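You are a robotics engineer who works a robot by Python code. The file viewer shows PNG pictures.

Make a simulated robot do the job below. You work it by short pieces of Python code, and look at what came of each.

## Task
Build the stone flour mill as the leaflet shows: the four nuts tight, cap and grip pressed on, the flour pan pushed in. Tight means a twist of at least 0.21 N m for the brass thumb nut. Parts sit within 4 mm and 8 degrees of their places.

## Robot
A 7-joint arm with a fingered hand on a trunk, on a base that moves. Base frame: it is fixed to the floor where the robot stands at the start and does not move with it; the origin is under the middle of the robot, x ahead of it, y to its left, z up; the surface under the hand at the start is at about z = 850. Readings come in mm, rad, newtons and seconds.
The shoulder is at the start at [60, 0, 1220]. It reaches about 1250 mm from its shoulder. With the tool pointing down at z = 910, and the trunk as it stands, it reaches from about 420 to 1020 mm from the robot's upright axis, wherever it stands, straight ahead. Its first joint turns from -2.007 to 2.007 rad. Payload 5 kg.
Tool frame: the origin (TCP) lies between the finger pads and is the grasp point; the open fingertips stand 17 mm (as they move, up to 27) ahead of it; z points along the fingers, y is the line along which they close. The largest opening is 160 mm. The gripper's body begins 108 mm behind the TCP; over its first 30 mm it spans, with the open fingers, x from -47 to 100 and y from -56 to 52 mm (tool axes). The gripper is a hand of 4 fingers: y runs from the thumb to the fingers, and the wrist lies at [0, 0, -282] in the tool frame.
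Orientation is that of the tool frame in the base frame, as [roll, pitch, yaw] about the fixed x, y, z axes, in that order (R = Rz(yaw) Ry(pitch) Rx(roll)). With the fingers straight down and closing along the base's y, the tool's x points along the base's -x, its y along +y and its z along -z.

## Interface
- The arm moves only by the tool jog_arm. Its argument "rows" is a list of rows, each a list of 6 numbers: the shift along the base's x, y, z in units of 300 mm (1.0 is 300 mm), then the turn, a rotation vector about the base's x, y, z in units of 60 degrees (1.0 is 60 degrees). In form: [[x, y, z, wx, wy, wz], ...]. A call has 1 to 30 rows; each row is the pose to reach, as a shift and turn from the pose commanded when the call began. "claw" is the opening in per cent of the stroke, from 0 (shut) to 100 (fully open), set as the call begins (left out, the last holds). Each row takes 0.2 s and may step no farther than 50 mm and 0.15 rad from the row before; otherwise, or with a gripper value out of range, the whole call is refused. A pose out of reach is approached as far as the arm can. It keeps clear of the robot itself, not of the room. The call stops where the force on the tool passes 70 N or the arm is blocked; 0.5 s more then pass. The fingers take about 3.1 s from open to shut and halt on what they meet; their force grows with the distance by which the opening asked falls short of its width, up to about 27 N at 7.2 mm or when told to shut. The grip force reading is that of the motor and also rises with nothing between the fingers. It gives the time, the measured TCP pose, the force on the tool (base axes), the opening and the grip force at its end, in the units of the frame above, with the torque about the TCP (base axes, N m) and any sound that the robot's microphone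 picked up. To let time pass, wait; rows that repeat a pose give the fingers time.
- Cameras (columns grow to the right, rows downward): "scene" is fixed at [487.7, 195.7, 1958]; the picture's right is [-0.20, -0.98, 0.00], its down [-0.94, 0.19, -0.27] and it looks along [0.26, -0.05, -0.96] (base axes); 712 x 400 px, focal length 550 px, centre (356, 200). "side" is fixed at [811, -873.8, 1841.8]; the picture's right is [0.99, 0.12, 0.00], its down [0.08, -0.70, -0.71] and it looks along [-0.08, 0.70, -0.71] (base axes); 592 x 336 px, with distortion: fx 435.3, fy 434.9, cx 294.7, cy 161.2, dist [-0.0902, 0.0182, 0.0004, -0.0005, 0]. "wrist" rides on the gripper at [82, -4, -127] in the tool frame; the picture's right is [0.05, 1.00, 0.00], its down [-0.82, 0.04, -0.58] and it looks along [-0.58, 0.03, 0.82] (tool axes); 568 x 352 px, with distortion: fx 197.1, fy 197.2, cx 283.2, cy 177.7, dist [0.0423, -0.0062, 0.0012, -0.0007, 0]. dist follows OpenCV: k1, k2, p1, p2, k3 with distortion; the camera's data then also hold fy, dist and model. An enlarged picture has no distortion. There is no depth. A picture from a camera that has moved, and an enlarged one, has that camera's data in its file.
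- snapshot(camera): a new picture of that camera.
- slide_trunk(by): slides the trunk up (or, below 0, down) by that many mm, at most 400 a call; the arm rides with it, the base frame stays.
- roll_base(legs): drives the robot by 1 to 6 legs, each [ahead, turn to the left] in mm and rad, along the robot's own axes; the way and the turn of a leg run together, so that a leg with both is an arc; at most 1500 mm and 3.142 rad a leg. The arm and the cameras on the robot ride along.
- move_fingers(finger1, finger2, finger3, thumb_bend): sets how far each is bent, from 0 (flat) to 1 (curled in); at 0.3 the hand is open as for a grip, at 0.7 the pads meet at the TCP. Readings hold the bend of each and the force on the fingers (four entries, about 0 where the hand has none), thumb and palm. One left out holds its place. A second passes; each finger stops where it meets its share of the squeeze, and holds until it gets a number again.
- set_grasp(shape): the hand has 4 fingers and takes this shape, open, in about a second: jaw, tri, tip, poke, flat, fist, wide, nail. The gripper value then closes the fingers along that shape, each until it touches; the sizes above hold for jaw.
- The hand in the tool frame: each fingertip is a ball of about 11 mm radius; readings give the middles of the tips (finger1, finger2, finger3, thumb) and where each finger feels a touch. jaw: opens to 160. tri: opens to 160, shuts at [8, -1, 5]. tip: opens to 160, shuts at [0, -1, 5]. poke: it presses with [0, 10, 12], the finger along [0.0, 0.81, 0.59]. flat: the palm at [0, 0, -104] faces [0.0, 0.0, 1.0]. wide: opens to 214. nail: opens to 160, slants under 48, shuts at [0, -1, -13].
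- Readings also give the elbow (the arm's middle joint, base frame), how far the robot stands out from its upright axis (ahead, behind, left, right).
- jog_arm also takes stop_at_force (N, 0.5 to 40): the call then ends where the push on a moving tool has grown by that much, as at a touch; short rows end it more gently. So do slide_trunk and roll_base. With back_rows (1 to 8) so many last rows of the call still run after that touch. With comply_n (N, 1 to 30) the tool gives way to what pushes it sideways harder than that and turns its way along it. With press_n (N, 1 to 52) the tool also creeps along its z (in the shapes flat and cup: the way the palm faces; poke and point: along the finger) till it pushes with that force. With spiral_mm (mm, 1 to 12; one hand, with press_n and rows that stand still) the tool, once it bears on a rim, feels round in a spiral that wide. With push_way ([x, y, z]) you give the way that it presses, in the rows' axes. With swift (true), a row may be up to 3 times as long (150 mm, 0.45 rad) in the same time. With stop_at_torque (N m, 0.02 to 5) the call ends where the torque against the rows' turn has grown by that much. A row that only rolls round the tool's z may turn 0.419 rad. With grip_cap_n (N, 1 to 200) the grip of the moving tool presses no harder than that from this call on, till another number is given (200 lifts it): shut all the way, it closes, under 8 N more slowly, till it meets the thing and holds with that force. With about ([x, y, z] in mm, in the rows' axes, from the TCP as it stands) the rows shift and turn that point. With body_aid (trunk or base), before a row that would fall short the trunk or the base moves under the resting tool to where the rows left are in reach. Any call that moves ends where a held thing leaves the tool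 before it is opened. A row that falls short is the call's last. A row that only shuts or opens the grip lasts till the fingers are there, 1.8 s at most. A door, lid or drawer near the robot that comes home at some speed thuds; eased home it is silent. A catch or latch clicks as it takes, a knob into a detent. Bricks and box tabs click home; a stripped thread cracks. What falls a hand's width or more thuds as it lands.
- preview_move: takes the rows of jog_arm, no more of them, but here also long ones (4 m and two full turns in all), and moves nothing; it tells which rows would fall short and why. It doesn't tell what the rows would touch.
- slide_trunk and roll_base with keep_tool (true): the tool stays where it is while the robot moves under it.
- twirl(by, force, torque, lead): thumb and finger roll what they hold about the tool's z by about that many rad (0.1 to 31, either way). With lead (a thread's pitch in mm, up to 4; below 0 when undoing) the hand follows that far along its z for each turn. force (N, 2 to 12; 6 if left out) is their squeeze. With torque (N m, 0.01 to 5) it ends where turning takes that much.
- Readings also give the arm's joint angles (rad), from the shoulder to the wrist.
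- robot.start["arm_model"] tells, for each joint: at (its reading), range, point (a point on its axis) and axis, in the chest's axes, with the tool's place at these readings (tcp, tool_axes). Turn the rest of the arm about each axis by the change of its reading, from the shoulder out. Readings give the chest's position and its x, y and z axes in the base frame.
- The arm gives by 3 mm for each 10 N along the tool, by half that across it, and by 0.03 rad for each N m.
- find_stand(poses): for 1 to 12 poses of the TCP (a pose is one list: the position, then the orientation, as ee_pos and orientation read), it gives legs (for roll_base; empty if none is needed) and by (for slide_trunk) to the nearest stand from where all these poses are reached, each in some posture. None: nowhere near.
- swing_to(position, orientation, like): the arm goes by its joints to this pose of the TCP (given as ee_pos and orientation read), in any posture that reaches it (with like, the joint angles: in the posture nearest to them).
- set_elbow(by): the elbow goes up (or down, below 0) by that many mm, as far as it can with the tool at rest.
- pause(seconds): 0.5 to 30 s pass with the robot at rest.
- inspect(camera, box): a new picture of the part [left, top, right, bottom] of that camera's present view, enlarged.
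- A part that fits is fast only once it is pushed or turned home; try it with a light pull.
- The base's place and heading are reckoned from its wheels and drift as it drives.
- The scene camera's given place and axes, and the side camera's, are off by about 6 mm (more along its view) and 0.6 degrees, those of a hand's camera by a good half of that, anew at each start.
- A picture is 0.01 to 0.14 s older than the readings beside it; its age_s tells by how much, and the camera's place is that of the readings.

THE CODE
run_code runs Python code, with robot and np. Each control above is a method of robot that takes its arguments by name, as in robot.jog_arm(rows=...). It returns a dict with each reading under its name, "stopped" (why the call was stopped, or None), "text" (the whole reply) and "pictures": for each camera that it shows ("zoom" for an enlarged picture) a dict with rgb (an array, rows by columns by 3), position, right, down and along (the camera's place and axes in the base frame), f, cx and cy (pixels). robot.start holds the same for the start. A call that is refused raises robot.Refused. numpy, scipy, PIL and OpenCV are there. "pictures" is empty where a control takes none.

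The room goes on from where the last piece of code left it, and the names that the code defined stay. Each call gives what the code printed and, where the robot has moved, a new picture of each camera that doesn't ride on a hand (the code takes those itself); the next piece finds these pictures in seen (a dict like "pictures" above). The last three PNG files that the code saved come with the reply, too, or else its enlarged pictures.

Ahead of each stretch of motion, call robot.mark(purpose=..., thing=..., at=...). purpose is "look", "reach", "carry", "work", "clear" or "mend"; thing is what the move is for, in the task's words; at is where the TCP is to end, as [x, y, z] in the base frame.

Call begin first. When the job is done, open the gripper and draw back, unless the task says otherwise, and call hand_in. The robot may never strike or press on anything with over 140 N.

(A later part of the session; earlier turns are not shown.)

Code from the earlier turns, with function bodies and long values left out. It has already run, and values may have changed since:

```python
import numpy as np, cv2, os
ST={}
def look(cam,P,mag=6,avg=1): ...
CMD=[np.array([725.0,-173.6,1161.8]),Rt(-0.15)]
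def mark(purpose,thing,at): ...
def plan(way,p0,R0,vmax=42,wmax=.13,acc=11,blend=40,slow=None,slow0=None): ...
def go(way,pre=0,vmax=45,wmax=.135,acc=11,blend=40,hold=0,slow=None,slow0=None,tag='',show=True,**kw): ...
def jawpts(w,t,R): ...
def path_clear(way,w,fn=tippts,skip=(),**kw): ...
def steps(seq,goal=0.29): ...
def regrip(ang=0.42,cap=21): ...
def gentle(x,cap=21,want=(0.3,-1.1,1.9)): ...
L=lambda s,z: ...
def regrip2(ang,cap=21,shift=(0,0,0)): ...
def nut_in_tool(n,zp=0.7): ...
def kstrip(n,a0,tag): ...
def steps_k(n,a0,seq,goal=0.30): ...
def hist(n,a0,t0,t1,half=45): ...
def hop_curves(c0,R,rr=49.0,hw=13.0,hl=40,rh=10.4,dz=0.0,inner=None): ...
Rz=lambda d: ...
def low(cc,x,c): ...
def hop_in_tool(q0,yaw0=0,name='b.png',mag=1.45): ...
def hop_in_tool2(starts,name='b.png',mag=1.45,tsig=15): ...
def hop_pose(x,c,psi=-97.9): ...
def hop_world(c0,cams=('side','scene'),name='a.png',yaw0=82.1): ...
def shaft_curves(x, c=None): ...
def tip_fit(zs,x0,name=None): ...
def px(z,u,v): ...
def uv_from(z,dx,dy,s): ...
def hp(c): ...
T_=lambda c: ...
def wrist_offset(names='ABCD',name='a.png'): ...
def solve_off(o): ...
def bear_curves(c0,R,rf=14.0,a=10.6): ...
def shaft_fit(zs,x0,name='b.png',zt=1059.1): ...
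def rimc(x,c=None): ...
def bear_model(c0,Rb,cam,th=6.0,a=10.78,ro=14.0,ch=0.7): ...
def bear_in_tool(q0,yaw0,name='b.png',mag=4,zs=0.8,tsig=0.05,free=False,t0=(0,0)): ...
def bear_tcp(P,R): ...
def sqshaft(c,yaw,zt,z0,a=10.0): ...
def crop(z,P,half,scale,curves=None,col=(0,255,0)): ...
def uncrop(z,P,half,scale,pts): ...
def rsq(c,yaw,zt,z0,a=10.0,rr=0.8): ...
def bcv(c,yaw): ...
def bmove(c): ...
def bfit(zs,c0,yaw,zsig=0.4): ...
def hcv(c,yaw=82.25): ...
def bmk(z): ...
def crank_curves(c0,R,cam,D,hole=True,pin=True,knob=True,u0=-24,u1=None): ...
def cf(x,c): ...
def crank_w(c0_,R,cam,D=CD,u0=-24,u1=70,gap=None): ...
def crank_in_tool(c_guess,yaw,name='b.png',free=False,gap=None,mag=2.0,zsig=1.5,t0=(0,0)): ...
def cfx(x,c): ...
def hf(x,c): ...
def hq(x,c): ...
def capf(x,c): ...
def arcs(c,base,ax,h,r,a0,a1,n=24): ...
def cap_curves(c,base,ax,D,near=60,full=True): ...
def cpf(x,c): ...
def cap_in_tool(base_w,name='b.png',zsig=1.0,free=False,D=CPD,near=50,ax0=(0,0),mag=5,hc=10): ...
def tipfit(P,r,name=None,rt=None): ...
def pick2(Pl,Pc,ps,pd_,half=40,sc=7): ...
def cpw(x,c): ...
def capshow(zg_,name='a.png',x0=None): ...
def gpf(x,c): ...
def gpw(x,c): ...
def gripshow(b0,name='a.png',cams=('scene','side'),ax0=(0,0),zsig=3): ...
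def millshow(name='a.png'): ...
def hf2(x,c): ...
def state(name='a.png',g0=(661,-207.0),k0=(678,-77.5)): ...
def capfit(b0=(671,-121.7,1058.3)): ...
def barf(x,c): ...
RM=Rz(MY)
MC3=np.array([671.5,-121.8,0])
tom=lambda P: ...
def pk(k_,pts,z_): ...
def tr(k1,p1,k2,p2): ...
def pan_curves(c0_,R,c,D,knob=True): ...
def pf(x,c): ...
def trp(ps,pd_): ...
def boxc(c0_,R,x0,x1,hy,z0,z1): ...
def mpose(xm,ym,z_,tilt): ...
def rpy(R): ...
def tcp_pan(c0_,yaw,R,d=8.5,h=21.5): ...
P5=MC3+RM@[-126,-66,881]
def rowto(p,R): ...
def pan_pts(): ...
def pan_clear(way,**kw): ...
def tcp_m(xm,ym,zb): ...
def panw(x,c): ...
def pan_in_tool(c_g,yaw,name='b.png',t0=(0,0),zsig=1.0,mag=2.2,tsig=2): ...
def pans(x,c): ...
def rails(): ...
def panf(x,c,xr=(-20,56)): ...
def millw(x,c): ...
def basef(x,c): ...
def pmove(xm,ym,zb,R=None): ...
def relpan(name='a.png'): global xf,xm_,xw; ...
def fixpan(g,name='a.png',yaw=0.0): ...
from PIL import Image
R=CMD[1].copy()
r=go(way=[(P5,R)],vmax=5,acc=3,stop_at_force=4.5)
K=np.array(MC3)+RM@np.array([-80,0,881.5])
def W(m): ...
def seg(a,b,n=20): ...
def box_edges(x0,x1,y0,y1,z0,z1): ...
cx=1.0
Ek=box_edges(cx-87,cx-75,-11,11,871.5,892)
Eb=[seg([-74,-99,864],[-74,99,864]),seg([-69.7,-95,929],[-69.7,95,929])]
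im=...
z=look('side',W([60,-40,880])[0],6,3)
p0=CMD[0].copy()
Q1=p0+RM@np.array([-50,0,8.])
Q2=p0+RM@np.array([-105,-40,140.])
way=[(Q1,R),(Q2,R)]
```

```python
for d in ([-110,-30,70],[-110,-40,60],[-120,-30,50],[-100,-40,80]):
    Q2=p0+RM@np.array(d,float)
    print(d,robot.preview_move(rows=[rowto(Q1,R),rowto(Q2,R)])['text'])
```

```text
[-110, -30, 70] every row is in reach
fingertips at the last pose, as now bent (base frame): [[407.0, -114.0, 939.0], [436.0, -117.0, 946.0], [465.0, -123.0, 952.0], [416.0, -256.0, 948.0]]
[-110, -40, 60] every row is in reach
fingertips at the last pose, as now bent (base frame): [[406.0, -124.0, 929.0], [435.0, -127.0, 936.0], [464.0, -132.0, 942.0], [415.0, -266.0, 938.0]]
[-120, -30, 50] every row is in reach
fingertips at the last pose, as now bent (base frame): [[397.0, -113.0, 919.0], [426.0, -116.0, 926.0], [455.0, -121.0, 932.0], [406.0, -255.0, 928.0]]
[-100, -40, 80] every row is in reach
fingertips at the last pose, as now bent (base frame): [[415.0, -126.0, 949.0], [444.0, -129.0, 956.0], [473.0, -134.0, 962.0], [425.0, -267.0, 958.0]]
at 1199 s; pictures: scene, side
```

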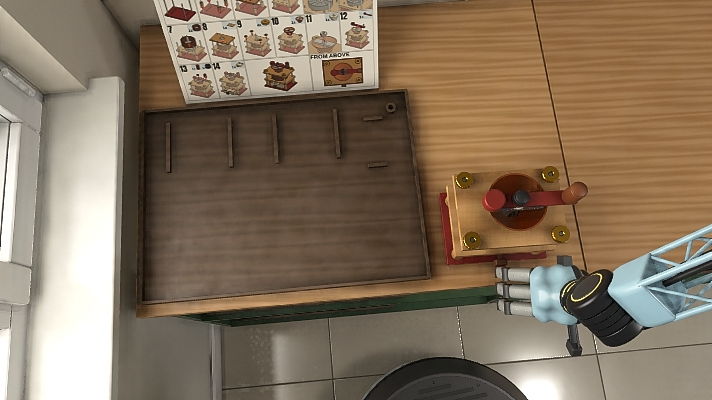

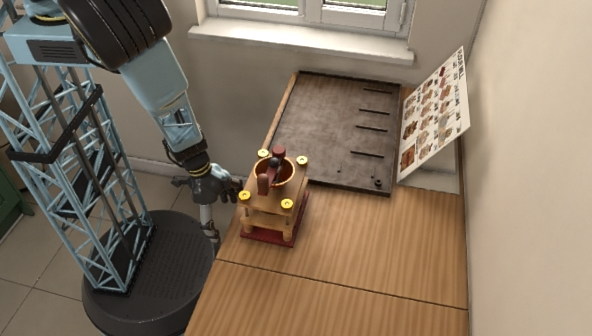

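```python
Q2=p0+RM@np.array([-115,-20,60.])
way=[(Q1,R),(Q2,R)]
print(robot.preview_move(rows=[rowto(Q1,R),rowto(Q2,R)])['text'])
mark('clear','flour pan',Q2)
r=go(way=way,vmax=35,blend=40,claw=100)
print(r['stopped'])
z=robot.snapshot(camera='wrist')
Image.fromarray(z['pictures']['wrist']['rgb']).resize((1136,704)).save('w0.png')
C=W([0,0,980])[0]
for cam,nm in [('scene','a.png'),('side','b.png')]:
    z=look(cam,C,3,2)
    Image.fromarray(z['rgb']).resize((z['rgb'].shape[1]*2,z['rgb'].shape[0]*2)).save(nm)
```

```text
every row is in reach
fingertips at the last pose, as now bent (base frame): [[403.0, -104.0, 929.0], [432.0, -107.0, 936.0], [461.0, -112.0, 942.0], [412.0, -246.0, 938.0]]
 t1200.9 p[421.4, -175.0, 941.6] psi -7.9 F[0.2, 0.1, 0.2] T[-0.04, 0.02, -0.01] w159.5 g0.0 ff[0.1, 0.0, 0.1, 0.1, 0.0, 0.0] err[0.2 0.  0.6] [-0.31 -0.02  0.58] 
None
at 1201 s; pictures: scene, side, w0.png, a.png, b.png
```

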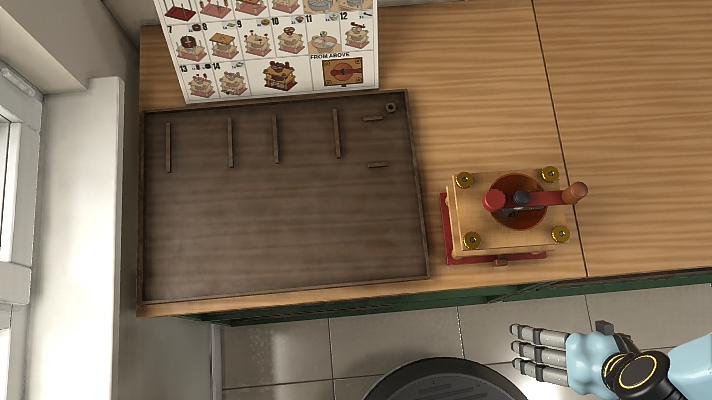

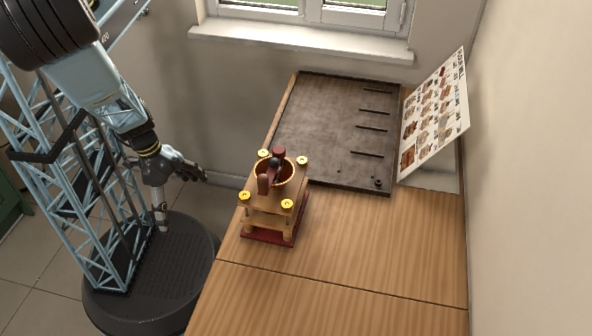

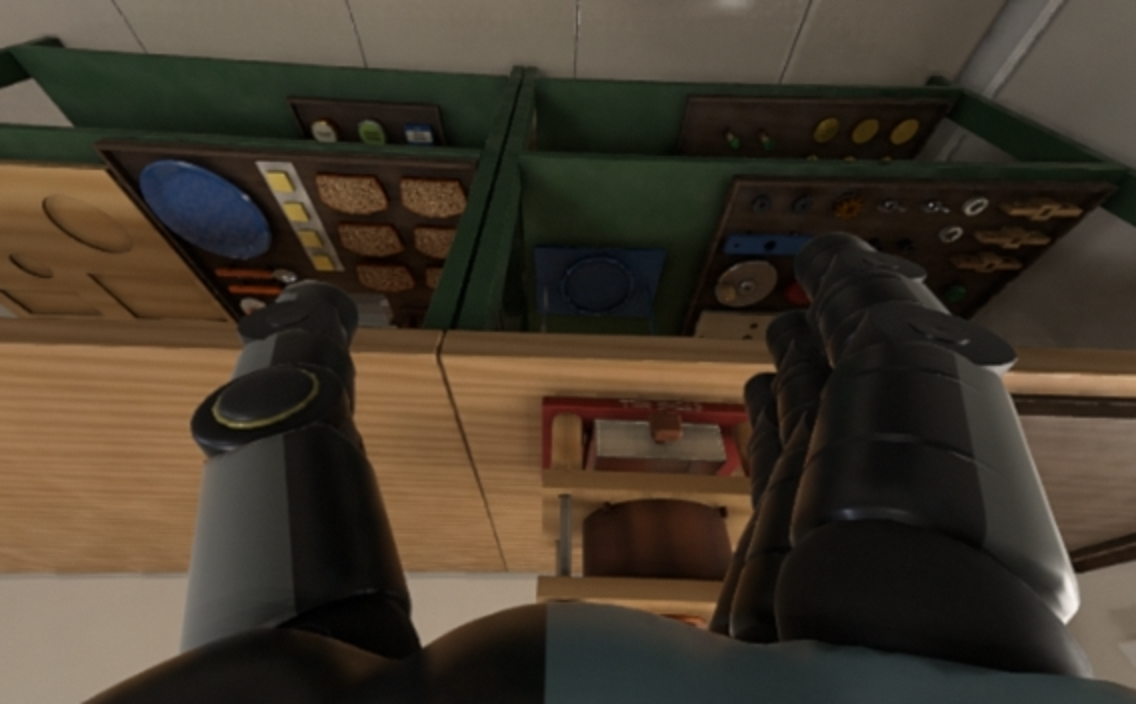

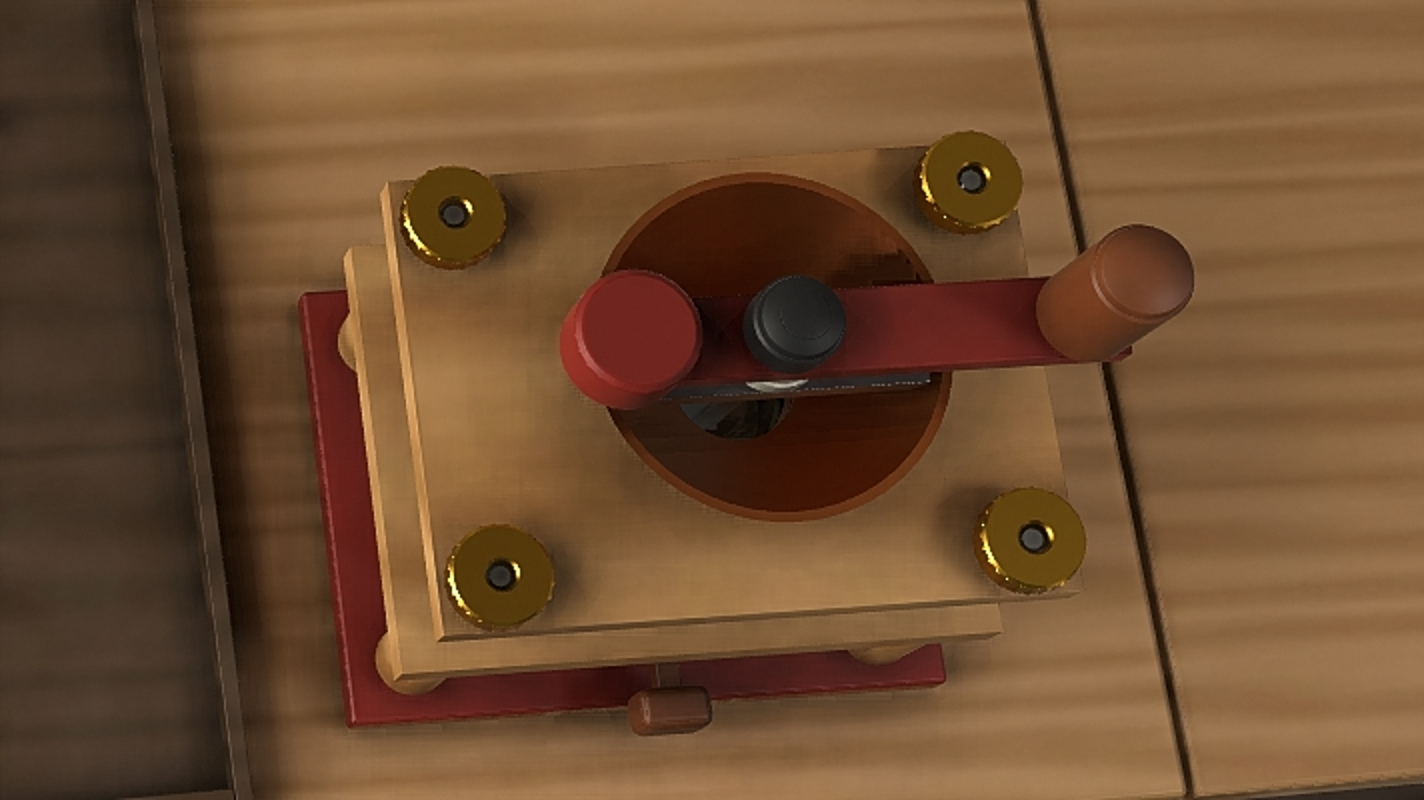

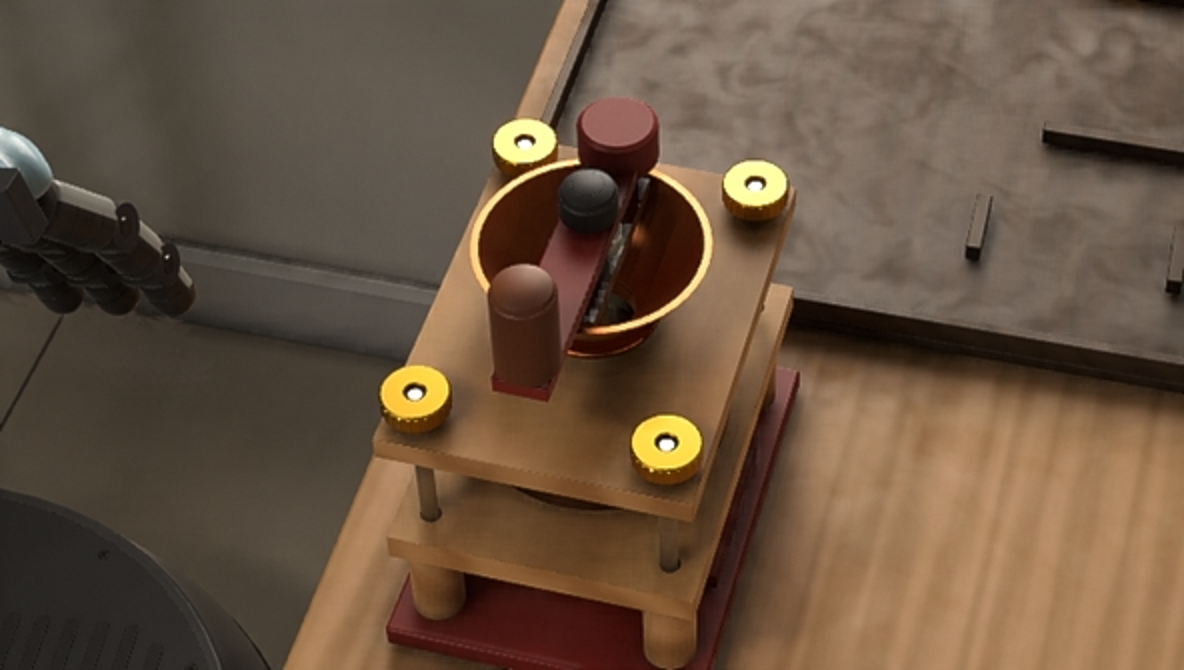

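```python
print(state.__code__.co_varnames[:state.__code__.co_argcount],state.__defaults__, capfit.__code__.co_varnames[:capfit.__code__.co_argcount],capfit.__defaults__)
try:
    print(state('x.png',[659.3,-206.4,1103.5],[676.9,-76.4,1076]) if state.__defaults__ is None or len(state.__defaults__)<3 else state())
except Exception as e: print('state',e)
try:
    print(capfit())
except Exception as e: print('cap',e)
z=look('scene',K,6,3)
im=crop(z,W([-80,0,885])[0],110,4,Ek+Eb)
Image.fromarray(np.asarray(im).astype(np.uint8)).save('a.png')
z=robot.inspect(camera='scene',box=[170,0,390,124])['pictures']['zoom']
Image.fromarray(z['rgb']).resize((1424,800)).save('b.png')
z=robot.inspect(camera='scene',box=[320,80,440,180])['pictures']['zoom']
Image.fromarray(z['rgb']).save('c.png')
```

```text
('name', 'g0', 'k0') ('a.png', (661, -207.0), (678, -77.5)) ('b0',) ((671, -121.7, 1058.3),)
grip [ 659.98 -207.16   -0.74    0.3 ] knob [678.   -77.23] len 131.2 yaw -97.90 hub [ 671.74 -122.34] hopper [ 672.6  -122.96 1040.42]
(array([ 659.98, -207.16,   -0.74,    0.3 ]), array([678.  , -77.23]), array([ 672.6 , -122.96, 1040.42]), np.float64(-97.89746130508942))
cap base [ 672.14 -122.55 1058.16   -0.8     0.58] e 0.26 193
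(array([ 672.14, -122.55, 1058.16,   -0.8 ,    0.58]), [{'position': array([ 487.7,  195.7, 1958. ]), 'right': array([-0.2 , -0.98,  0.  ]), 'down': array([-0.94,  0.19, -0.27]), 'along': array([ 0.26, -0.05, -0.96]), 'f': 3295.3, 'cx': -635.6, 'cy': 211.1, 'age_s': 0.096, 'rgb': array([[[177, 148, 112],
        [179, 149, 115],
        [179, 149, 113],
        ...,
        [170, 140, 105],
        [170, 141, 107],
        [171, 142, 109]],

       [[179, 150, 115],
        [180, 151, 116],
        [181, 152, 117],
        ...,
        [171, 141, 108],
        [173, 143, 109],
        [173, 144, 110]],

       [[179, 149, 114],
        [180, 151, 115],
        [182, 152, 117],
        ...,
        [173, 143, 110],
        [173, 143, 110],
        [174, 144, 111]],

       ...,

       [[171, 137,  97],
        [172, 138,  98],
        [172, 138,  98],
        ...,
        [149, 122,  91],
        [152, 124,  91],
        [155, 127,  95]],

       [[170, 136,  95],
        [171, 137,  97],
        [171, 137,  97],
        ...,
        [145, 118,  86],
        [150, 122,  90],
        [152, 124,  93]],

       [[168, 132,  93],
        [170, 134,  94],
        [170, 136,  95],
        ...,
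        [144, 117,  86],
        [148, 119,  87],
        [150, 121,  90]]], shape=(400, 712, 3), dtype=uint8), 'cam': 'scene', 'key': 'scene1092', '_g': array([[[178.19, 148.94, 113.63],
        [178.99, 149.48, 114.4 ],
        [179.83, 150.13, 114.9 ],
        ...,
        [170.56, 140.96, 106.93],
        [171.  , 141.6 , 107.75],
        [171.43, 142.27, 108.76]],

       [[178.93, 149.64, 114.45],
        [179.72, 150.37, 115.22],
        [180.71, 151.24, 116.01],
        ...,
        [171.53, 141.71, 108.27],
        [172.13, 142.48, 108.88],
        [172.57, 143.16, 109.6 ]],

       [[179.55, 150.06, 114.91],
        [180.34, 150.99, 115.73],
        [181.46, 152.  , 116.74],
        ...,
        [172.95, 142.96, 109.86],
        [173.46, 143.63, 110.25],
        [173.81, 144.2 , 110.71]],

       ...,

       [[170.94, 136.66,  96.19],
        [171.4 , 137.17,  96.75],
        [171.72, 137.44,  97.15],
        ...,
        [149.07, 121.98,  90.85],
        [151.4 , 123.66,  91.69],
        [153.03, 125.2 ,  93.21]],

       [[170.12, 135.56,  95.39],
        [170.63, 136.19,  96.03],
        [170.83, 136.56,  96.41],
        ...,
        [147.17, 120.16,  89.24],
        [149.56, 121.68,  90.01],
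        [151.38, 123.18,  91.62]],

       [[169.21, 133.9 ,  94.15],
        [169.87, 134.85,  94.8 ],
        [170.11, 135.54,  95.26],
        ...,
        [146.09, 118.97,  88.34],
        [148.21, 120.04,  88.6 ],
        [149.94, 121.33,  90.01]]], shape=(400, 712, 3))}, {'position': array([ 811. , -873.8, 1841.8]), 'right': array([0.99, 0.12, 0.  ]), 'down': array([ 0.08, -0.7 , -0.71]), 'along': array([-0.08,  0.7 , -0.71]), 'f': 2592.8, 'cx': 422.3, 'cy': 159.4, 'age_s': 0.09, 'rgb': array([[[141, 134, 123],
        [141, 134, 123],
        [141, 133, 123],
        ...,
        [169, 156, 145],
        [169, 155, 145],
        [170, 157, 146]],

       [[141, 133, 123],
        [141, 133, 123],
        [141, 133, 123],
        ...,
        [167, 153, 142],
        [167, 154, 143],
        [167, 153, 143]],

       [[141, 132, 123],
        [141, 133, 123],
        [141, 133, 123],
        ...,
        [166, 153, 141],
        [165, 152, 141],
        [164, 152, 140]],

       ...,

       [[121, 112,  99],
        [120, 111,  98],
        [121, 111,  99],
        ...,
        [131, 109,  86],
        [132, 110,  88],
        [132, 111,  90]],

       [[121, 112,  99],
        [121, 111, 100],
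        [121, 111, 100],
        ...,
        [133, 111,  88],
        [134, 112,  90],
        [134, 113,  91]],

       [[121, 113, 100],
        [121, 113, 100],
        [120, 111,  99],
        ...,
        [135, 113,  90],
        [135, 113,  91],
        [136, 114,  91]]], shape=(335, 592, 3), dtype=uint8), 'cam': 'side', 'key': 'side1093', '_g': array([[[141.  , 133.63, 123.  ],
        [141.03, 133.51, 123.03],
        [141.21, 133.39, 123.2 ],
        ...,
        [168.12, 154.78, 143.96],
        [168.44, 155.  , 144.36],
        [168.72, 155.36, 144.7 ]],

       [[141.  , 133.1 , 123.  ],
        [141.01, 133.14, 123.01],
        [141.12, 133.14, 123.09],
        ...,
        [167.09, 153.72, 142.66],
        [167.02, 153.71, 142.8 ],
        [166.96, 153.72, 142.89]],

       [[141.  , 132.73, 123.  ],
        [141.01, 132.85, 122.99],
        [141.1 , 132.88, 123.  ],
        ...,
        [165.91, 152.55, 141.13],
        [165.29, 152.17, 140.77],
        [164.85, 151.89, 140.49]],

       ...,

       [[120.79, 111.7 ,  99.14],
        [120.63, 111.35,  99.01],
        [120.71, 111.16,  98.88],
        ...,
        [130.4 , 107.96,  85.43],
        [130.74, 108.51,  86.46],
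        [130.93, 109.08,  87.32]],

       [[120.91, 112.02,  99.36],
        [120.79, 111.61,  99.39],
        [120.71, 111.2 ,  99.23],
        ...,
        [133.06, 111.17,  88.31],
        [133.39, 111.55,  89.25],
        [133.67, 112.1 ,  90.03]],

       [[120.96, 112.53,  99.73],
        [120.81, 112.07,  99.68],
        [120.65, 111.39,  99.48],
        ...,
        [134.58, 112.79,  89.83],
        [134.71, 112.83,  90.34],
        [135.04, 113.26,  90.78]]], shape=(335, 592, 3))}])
at 1201 s; pictures: a.png, b.png, c.png
```

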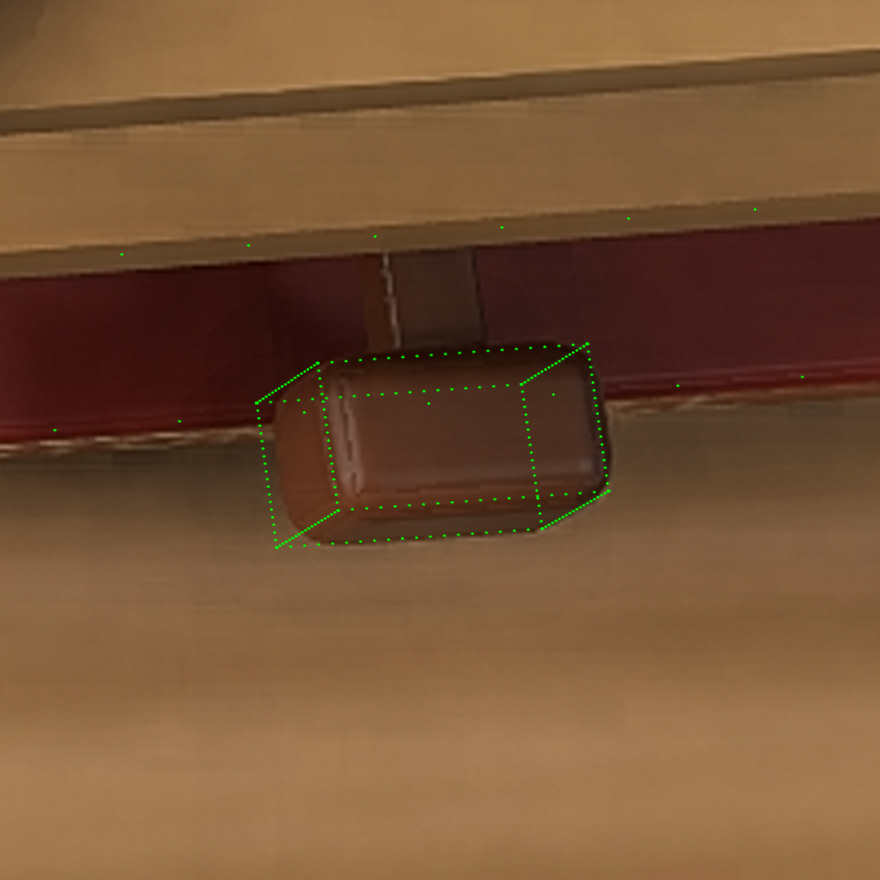

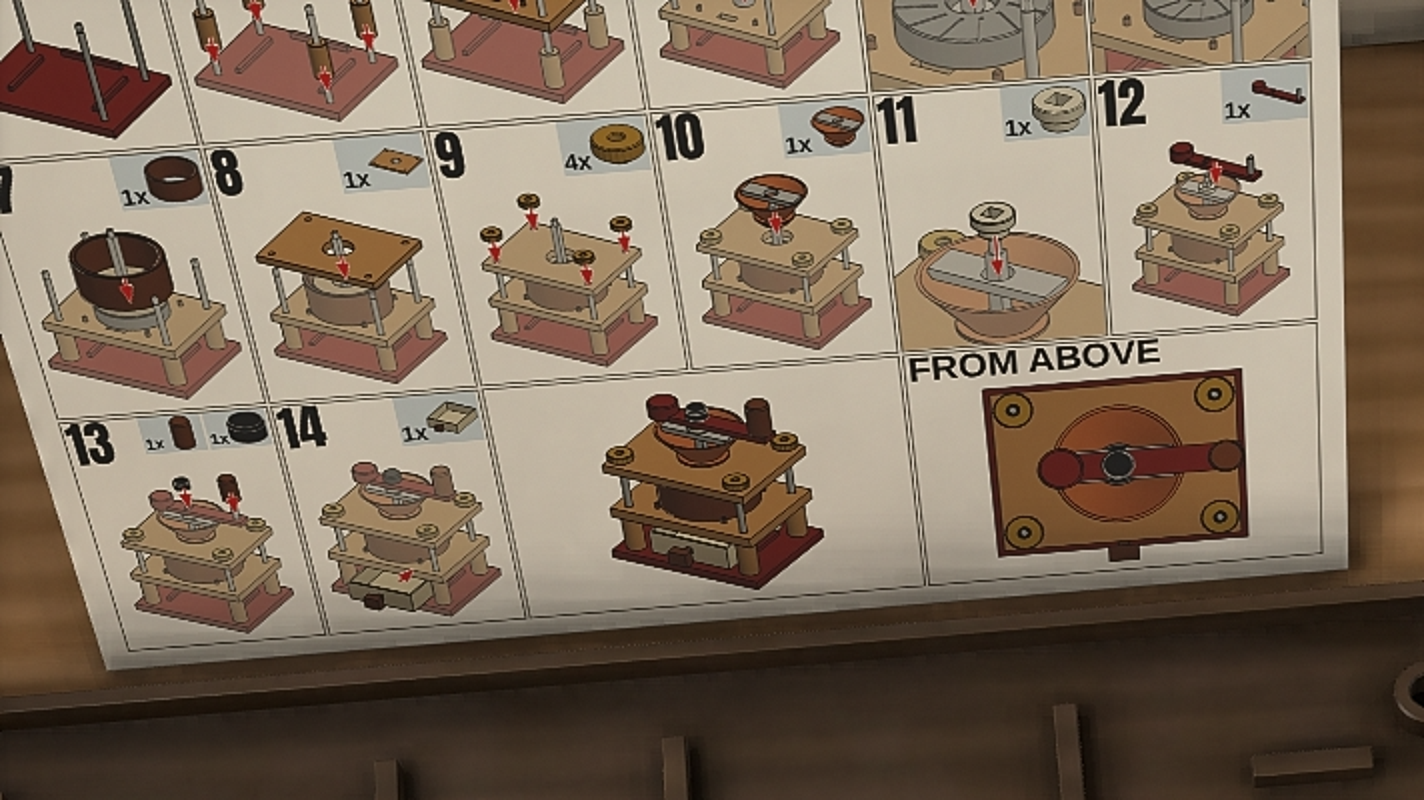

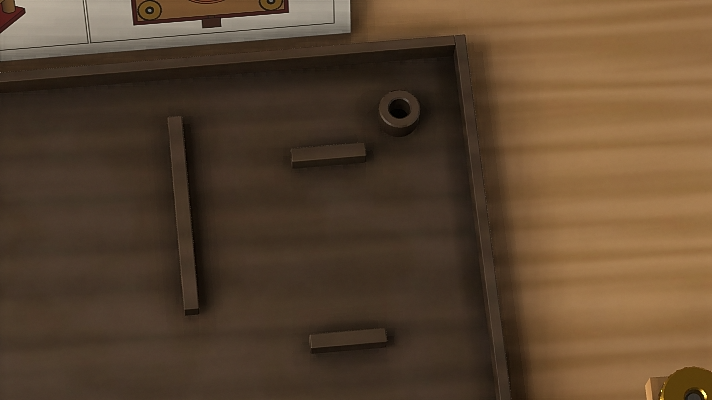

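```python
th=np.linspace(0,2*np.pi,50)
def cm(x,y,z,r): return W(np.c_[x+r*np.cos(th),y+r*np.sin(th),z+0*th])
cur=[cm(sx*55,sy*78,1013.4,r) for sx in(-1,1) for sy in(-1,1) for r in (15,)]
cur+=box_edges(-69.7,69.7,-95,95,998.4,998.4)[:4]+box_edges(-74,74,-99,99,864,864)[:4]+[cm(0,0,1040.4,48)]
for cam,nm in [('scene','a.png'),('side','b.png')]:
    z=look(cam,W([0,0,975])[0],3.4,2)
    im=crop(z,W([0,0,975])[0],200,3,cur)
    Image.fromarray(np.asarray(im).astype(np.uint8)).save(nm)
z=look('wrist',W([-60,0,900])[0],3.5,2)
Image.fromarray(z['rgb'][::-1,::-1]).resize((1136,704)).save('c.png')
```

```text
at 1201 s; pictures: a.png, b.png, c.png
```

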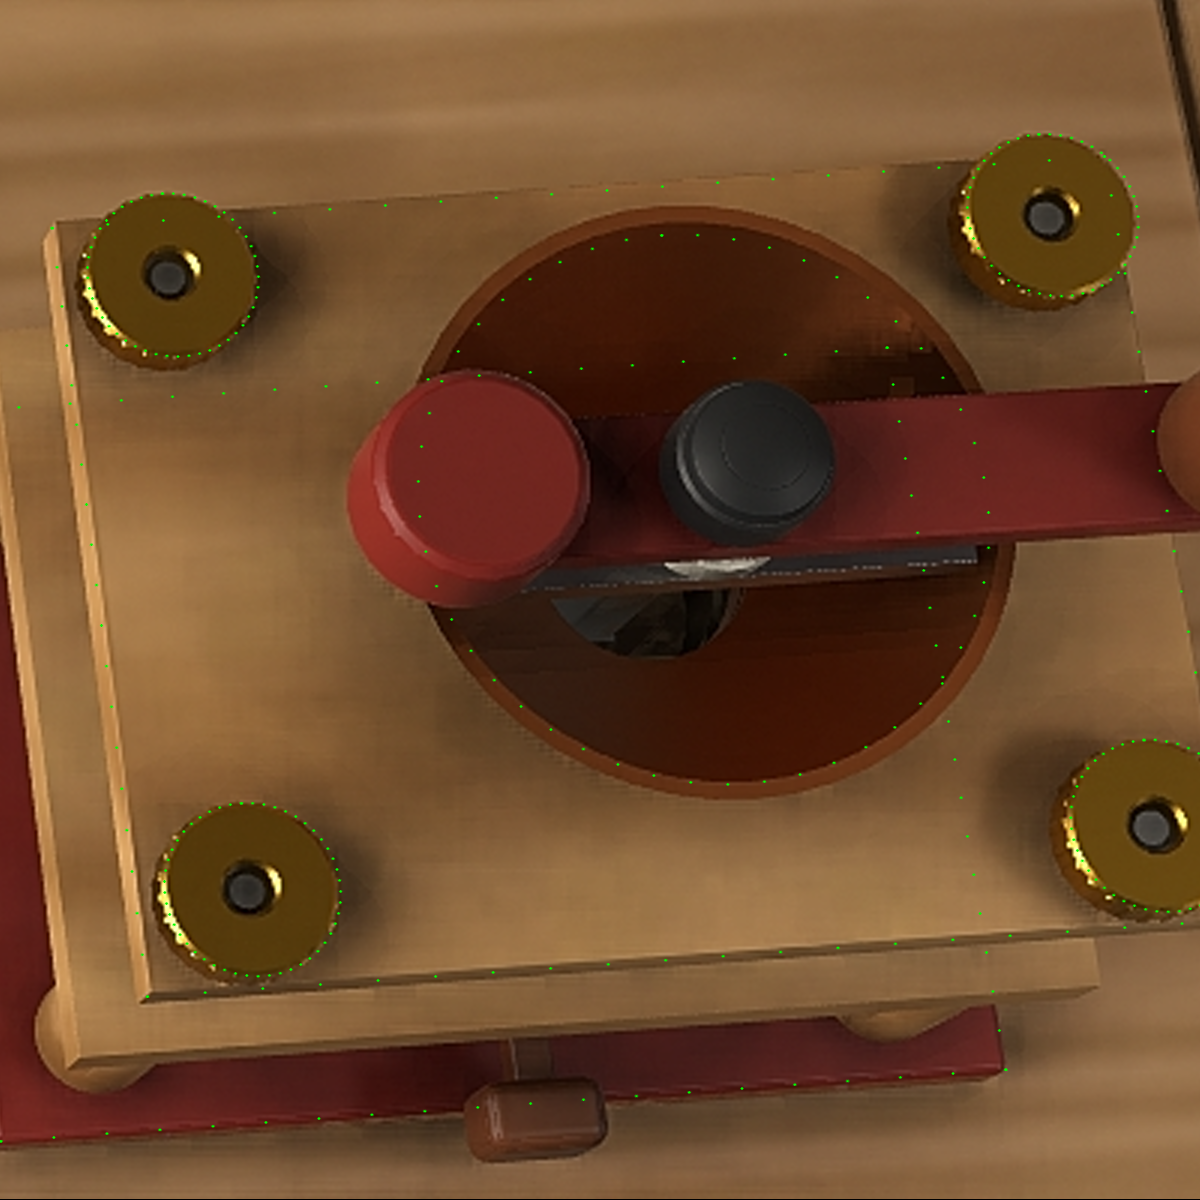

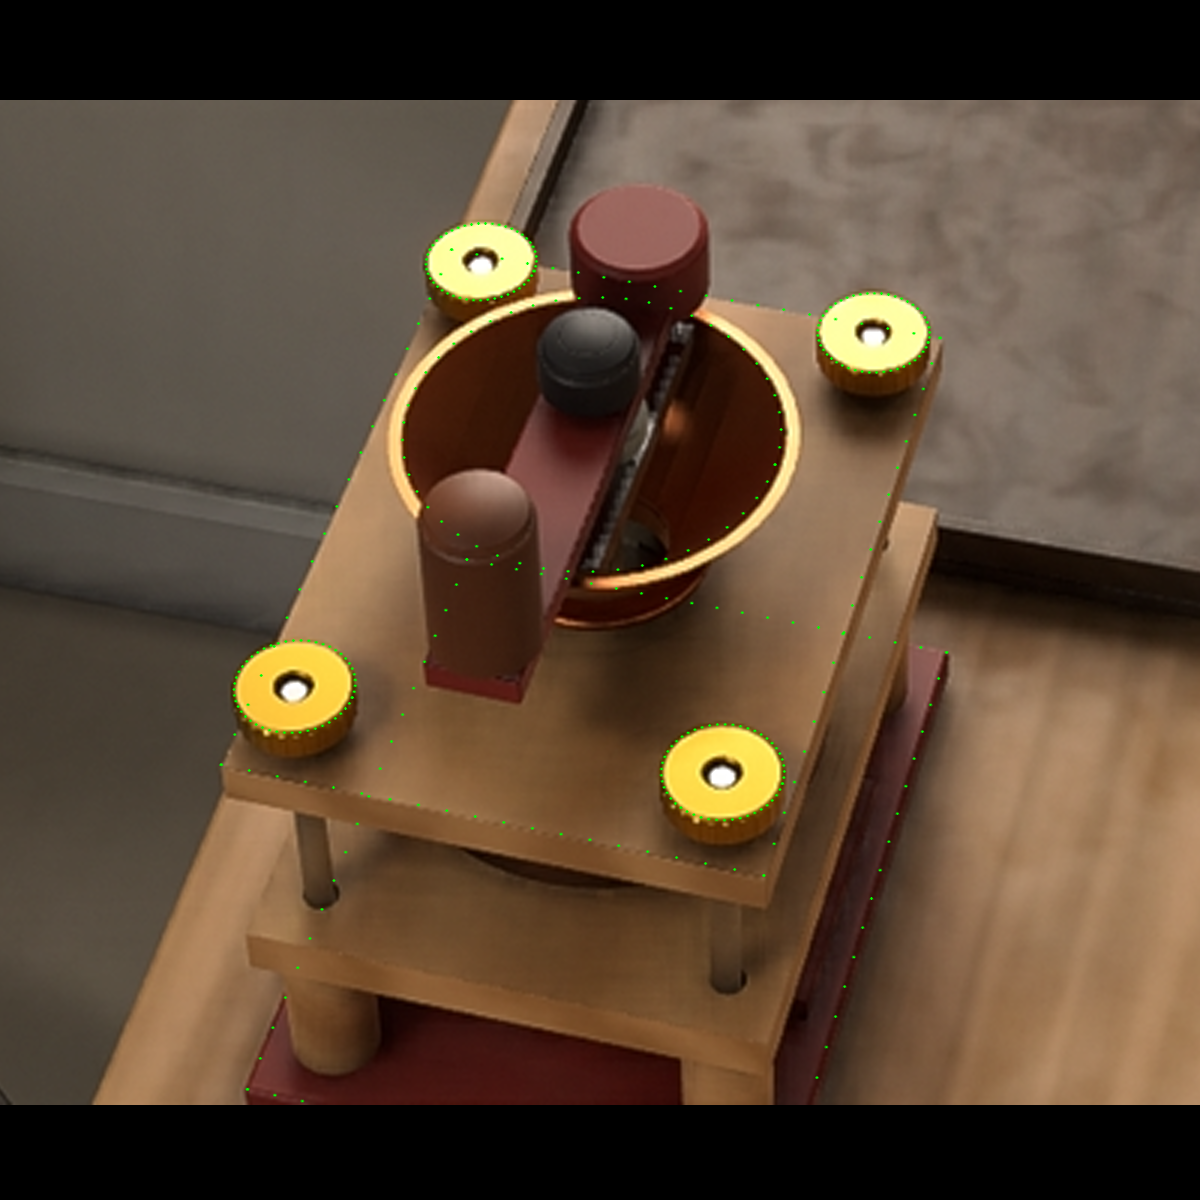

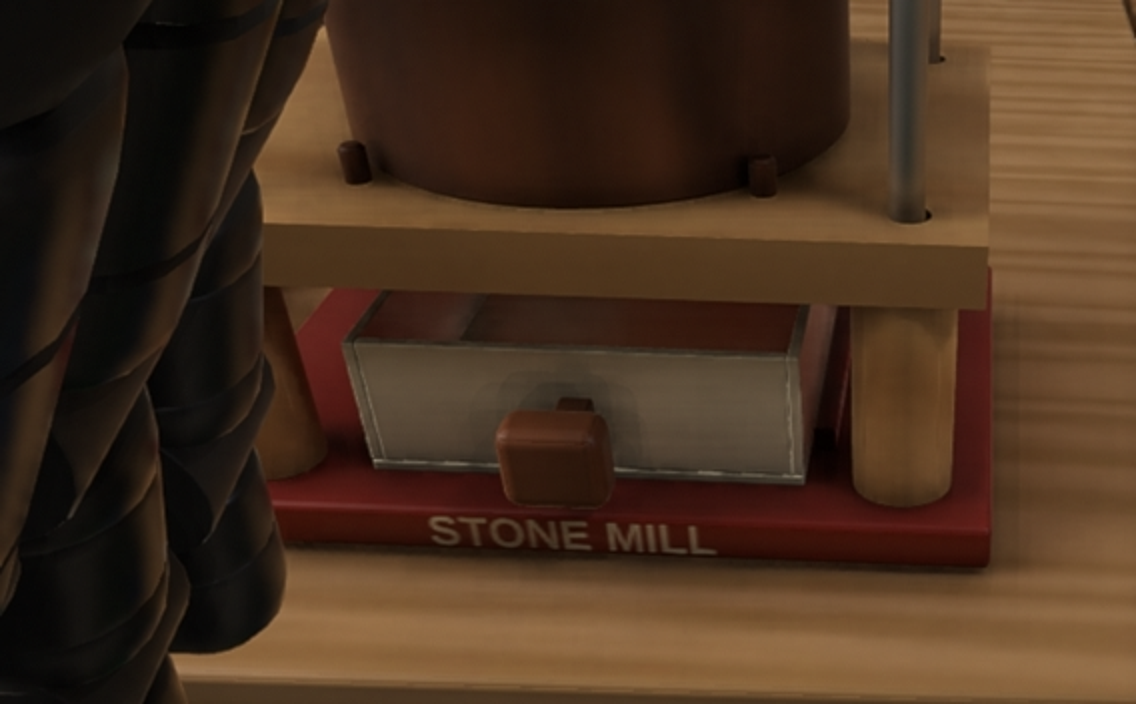

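Request:
hand_in()

```text
Handed in.
```

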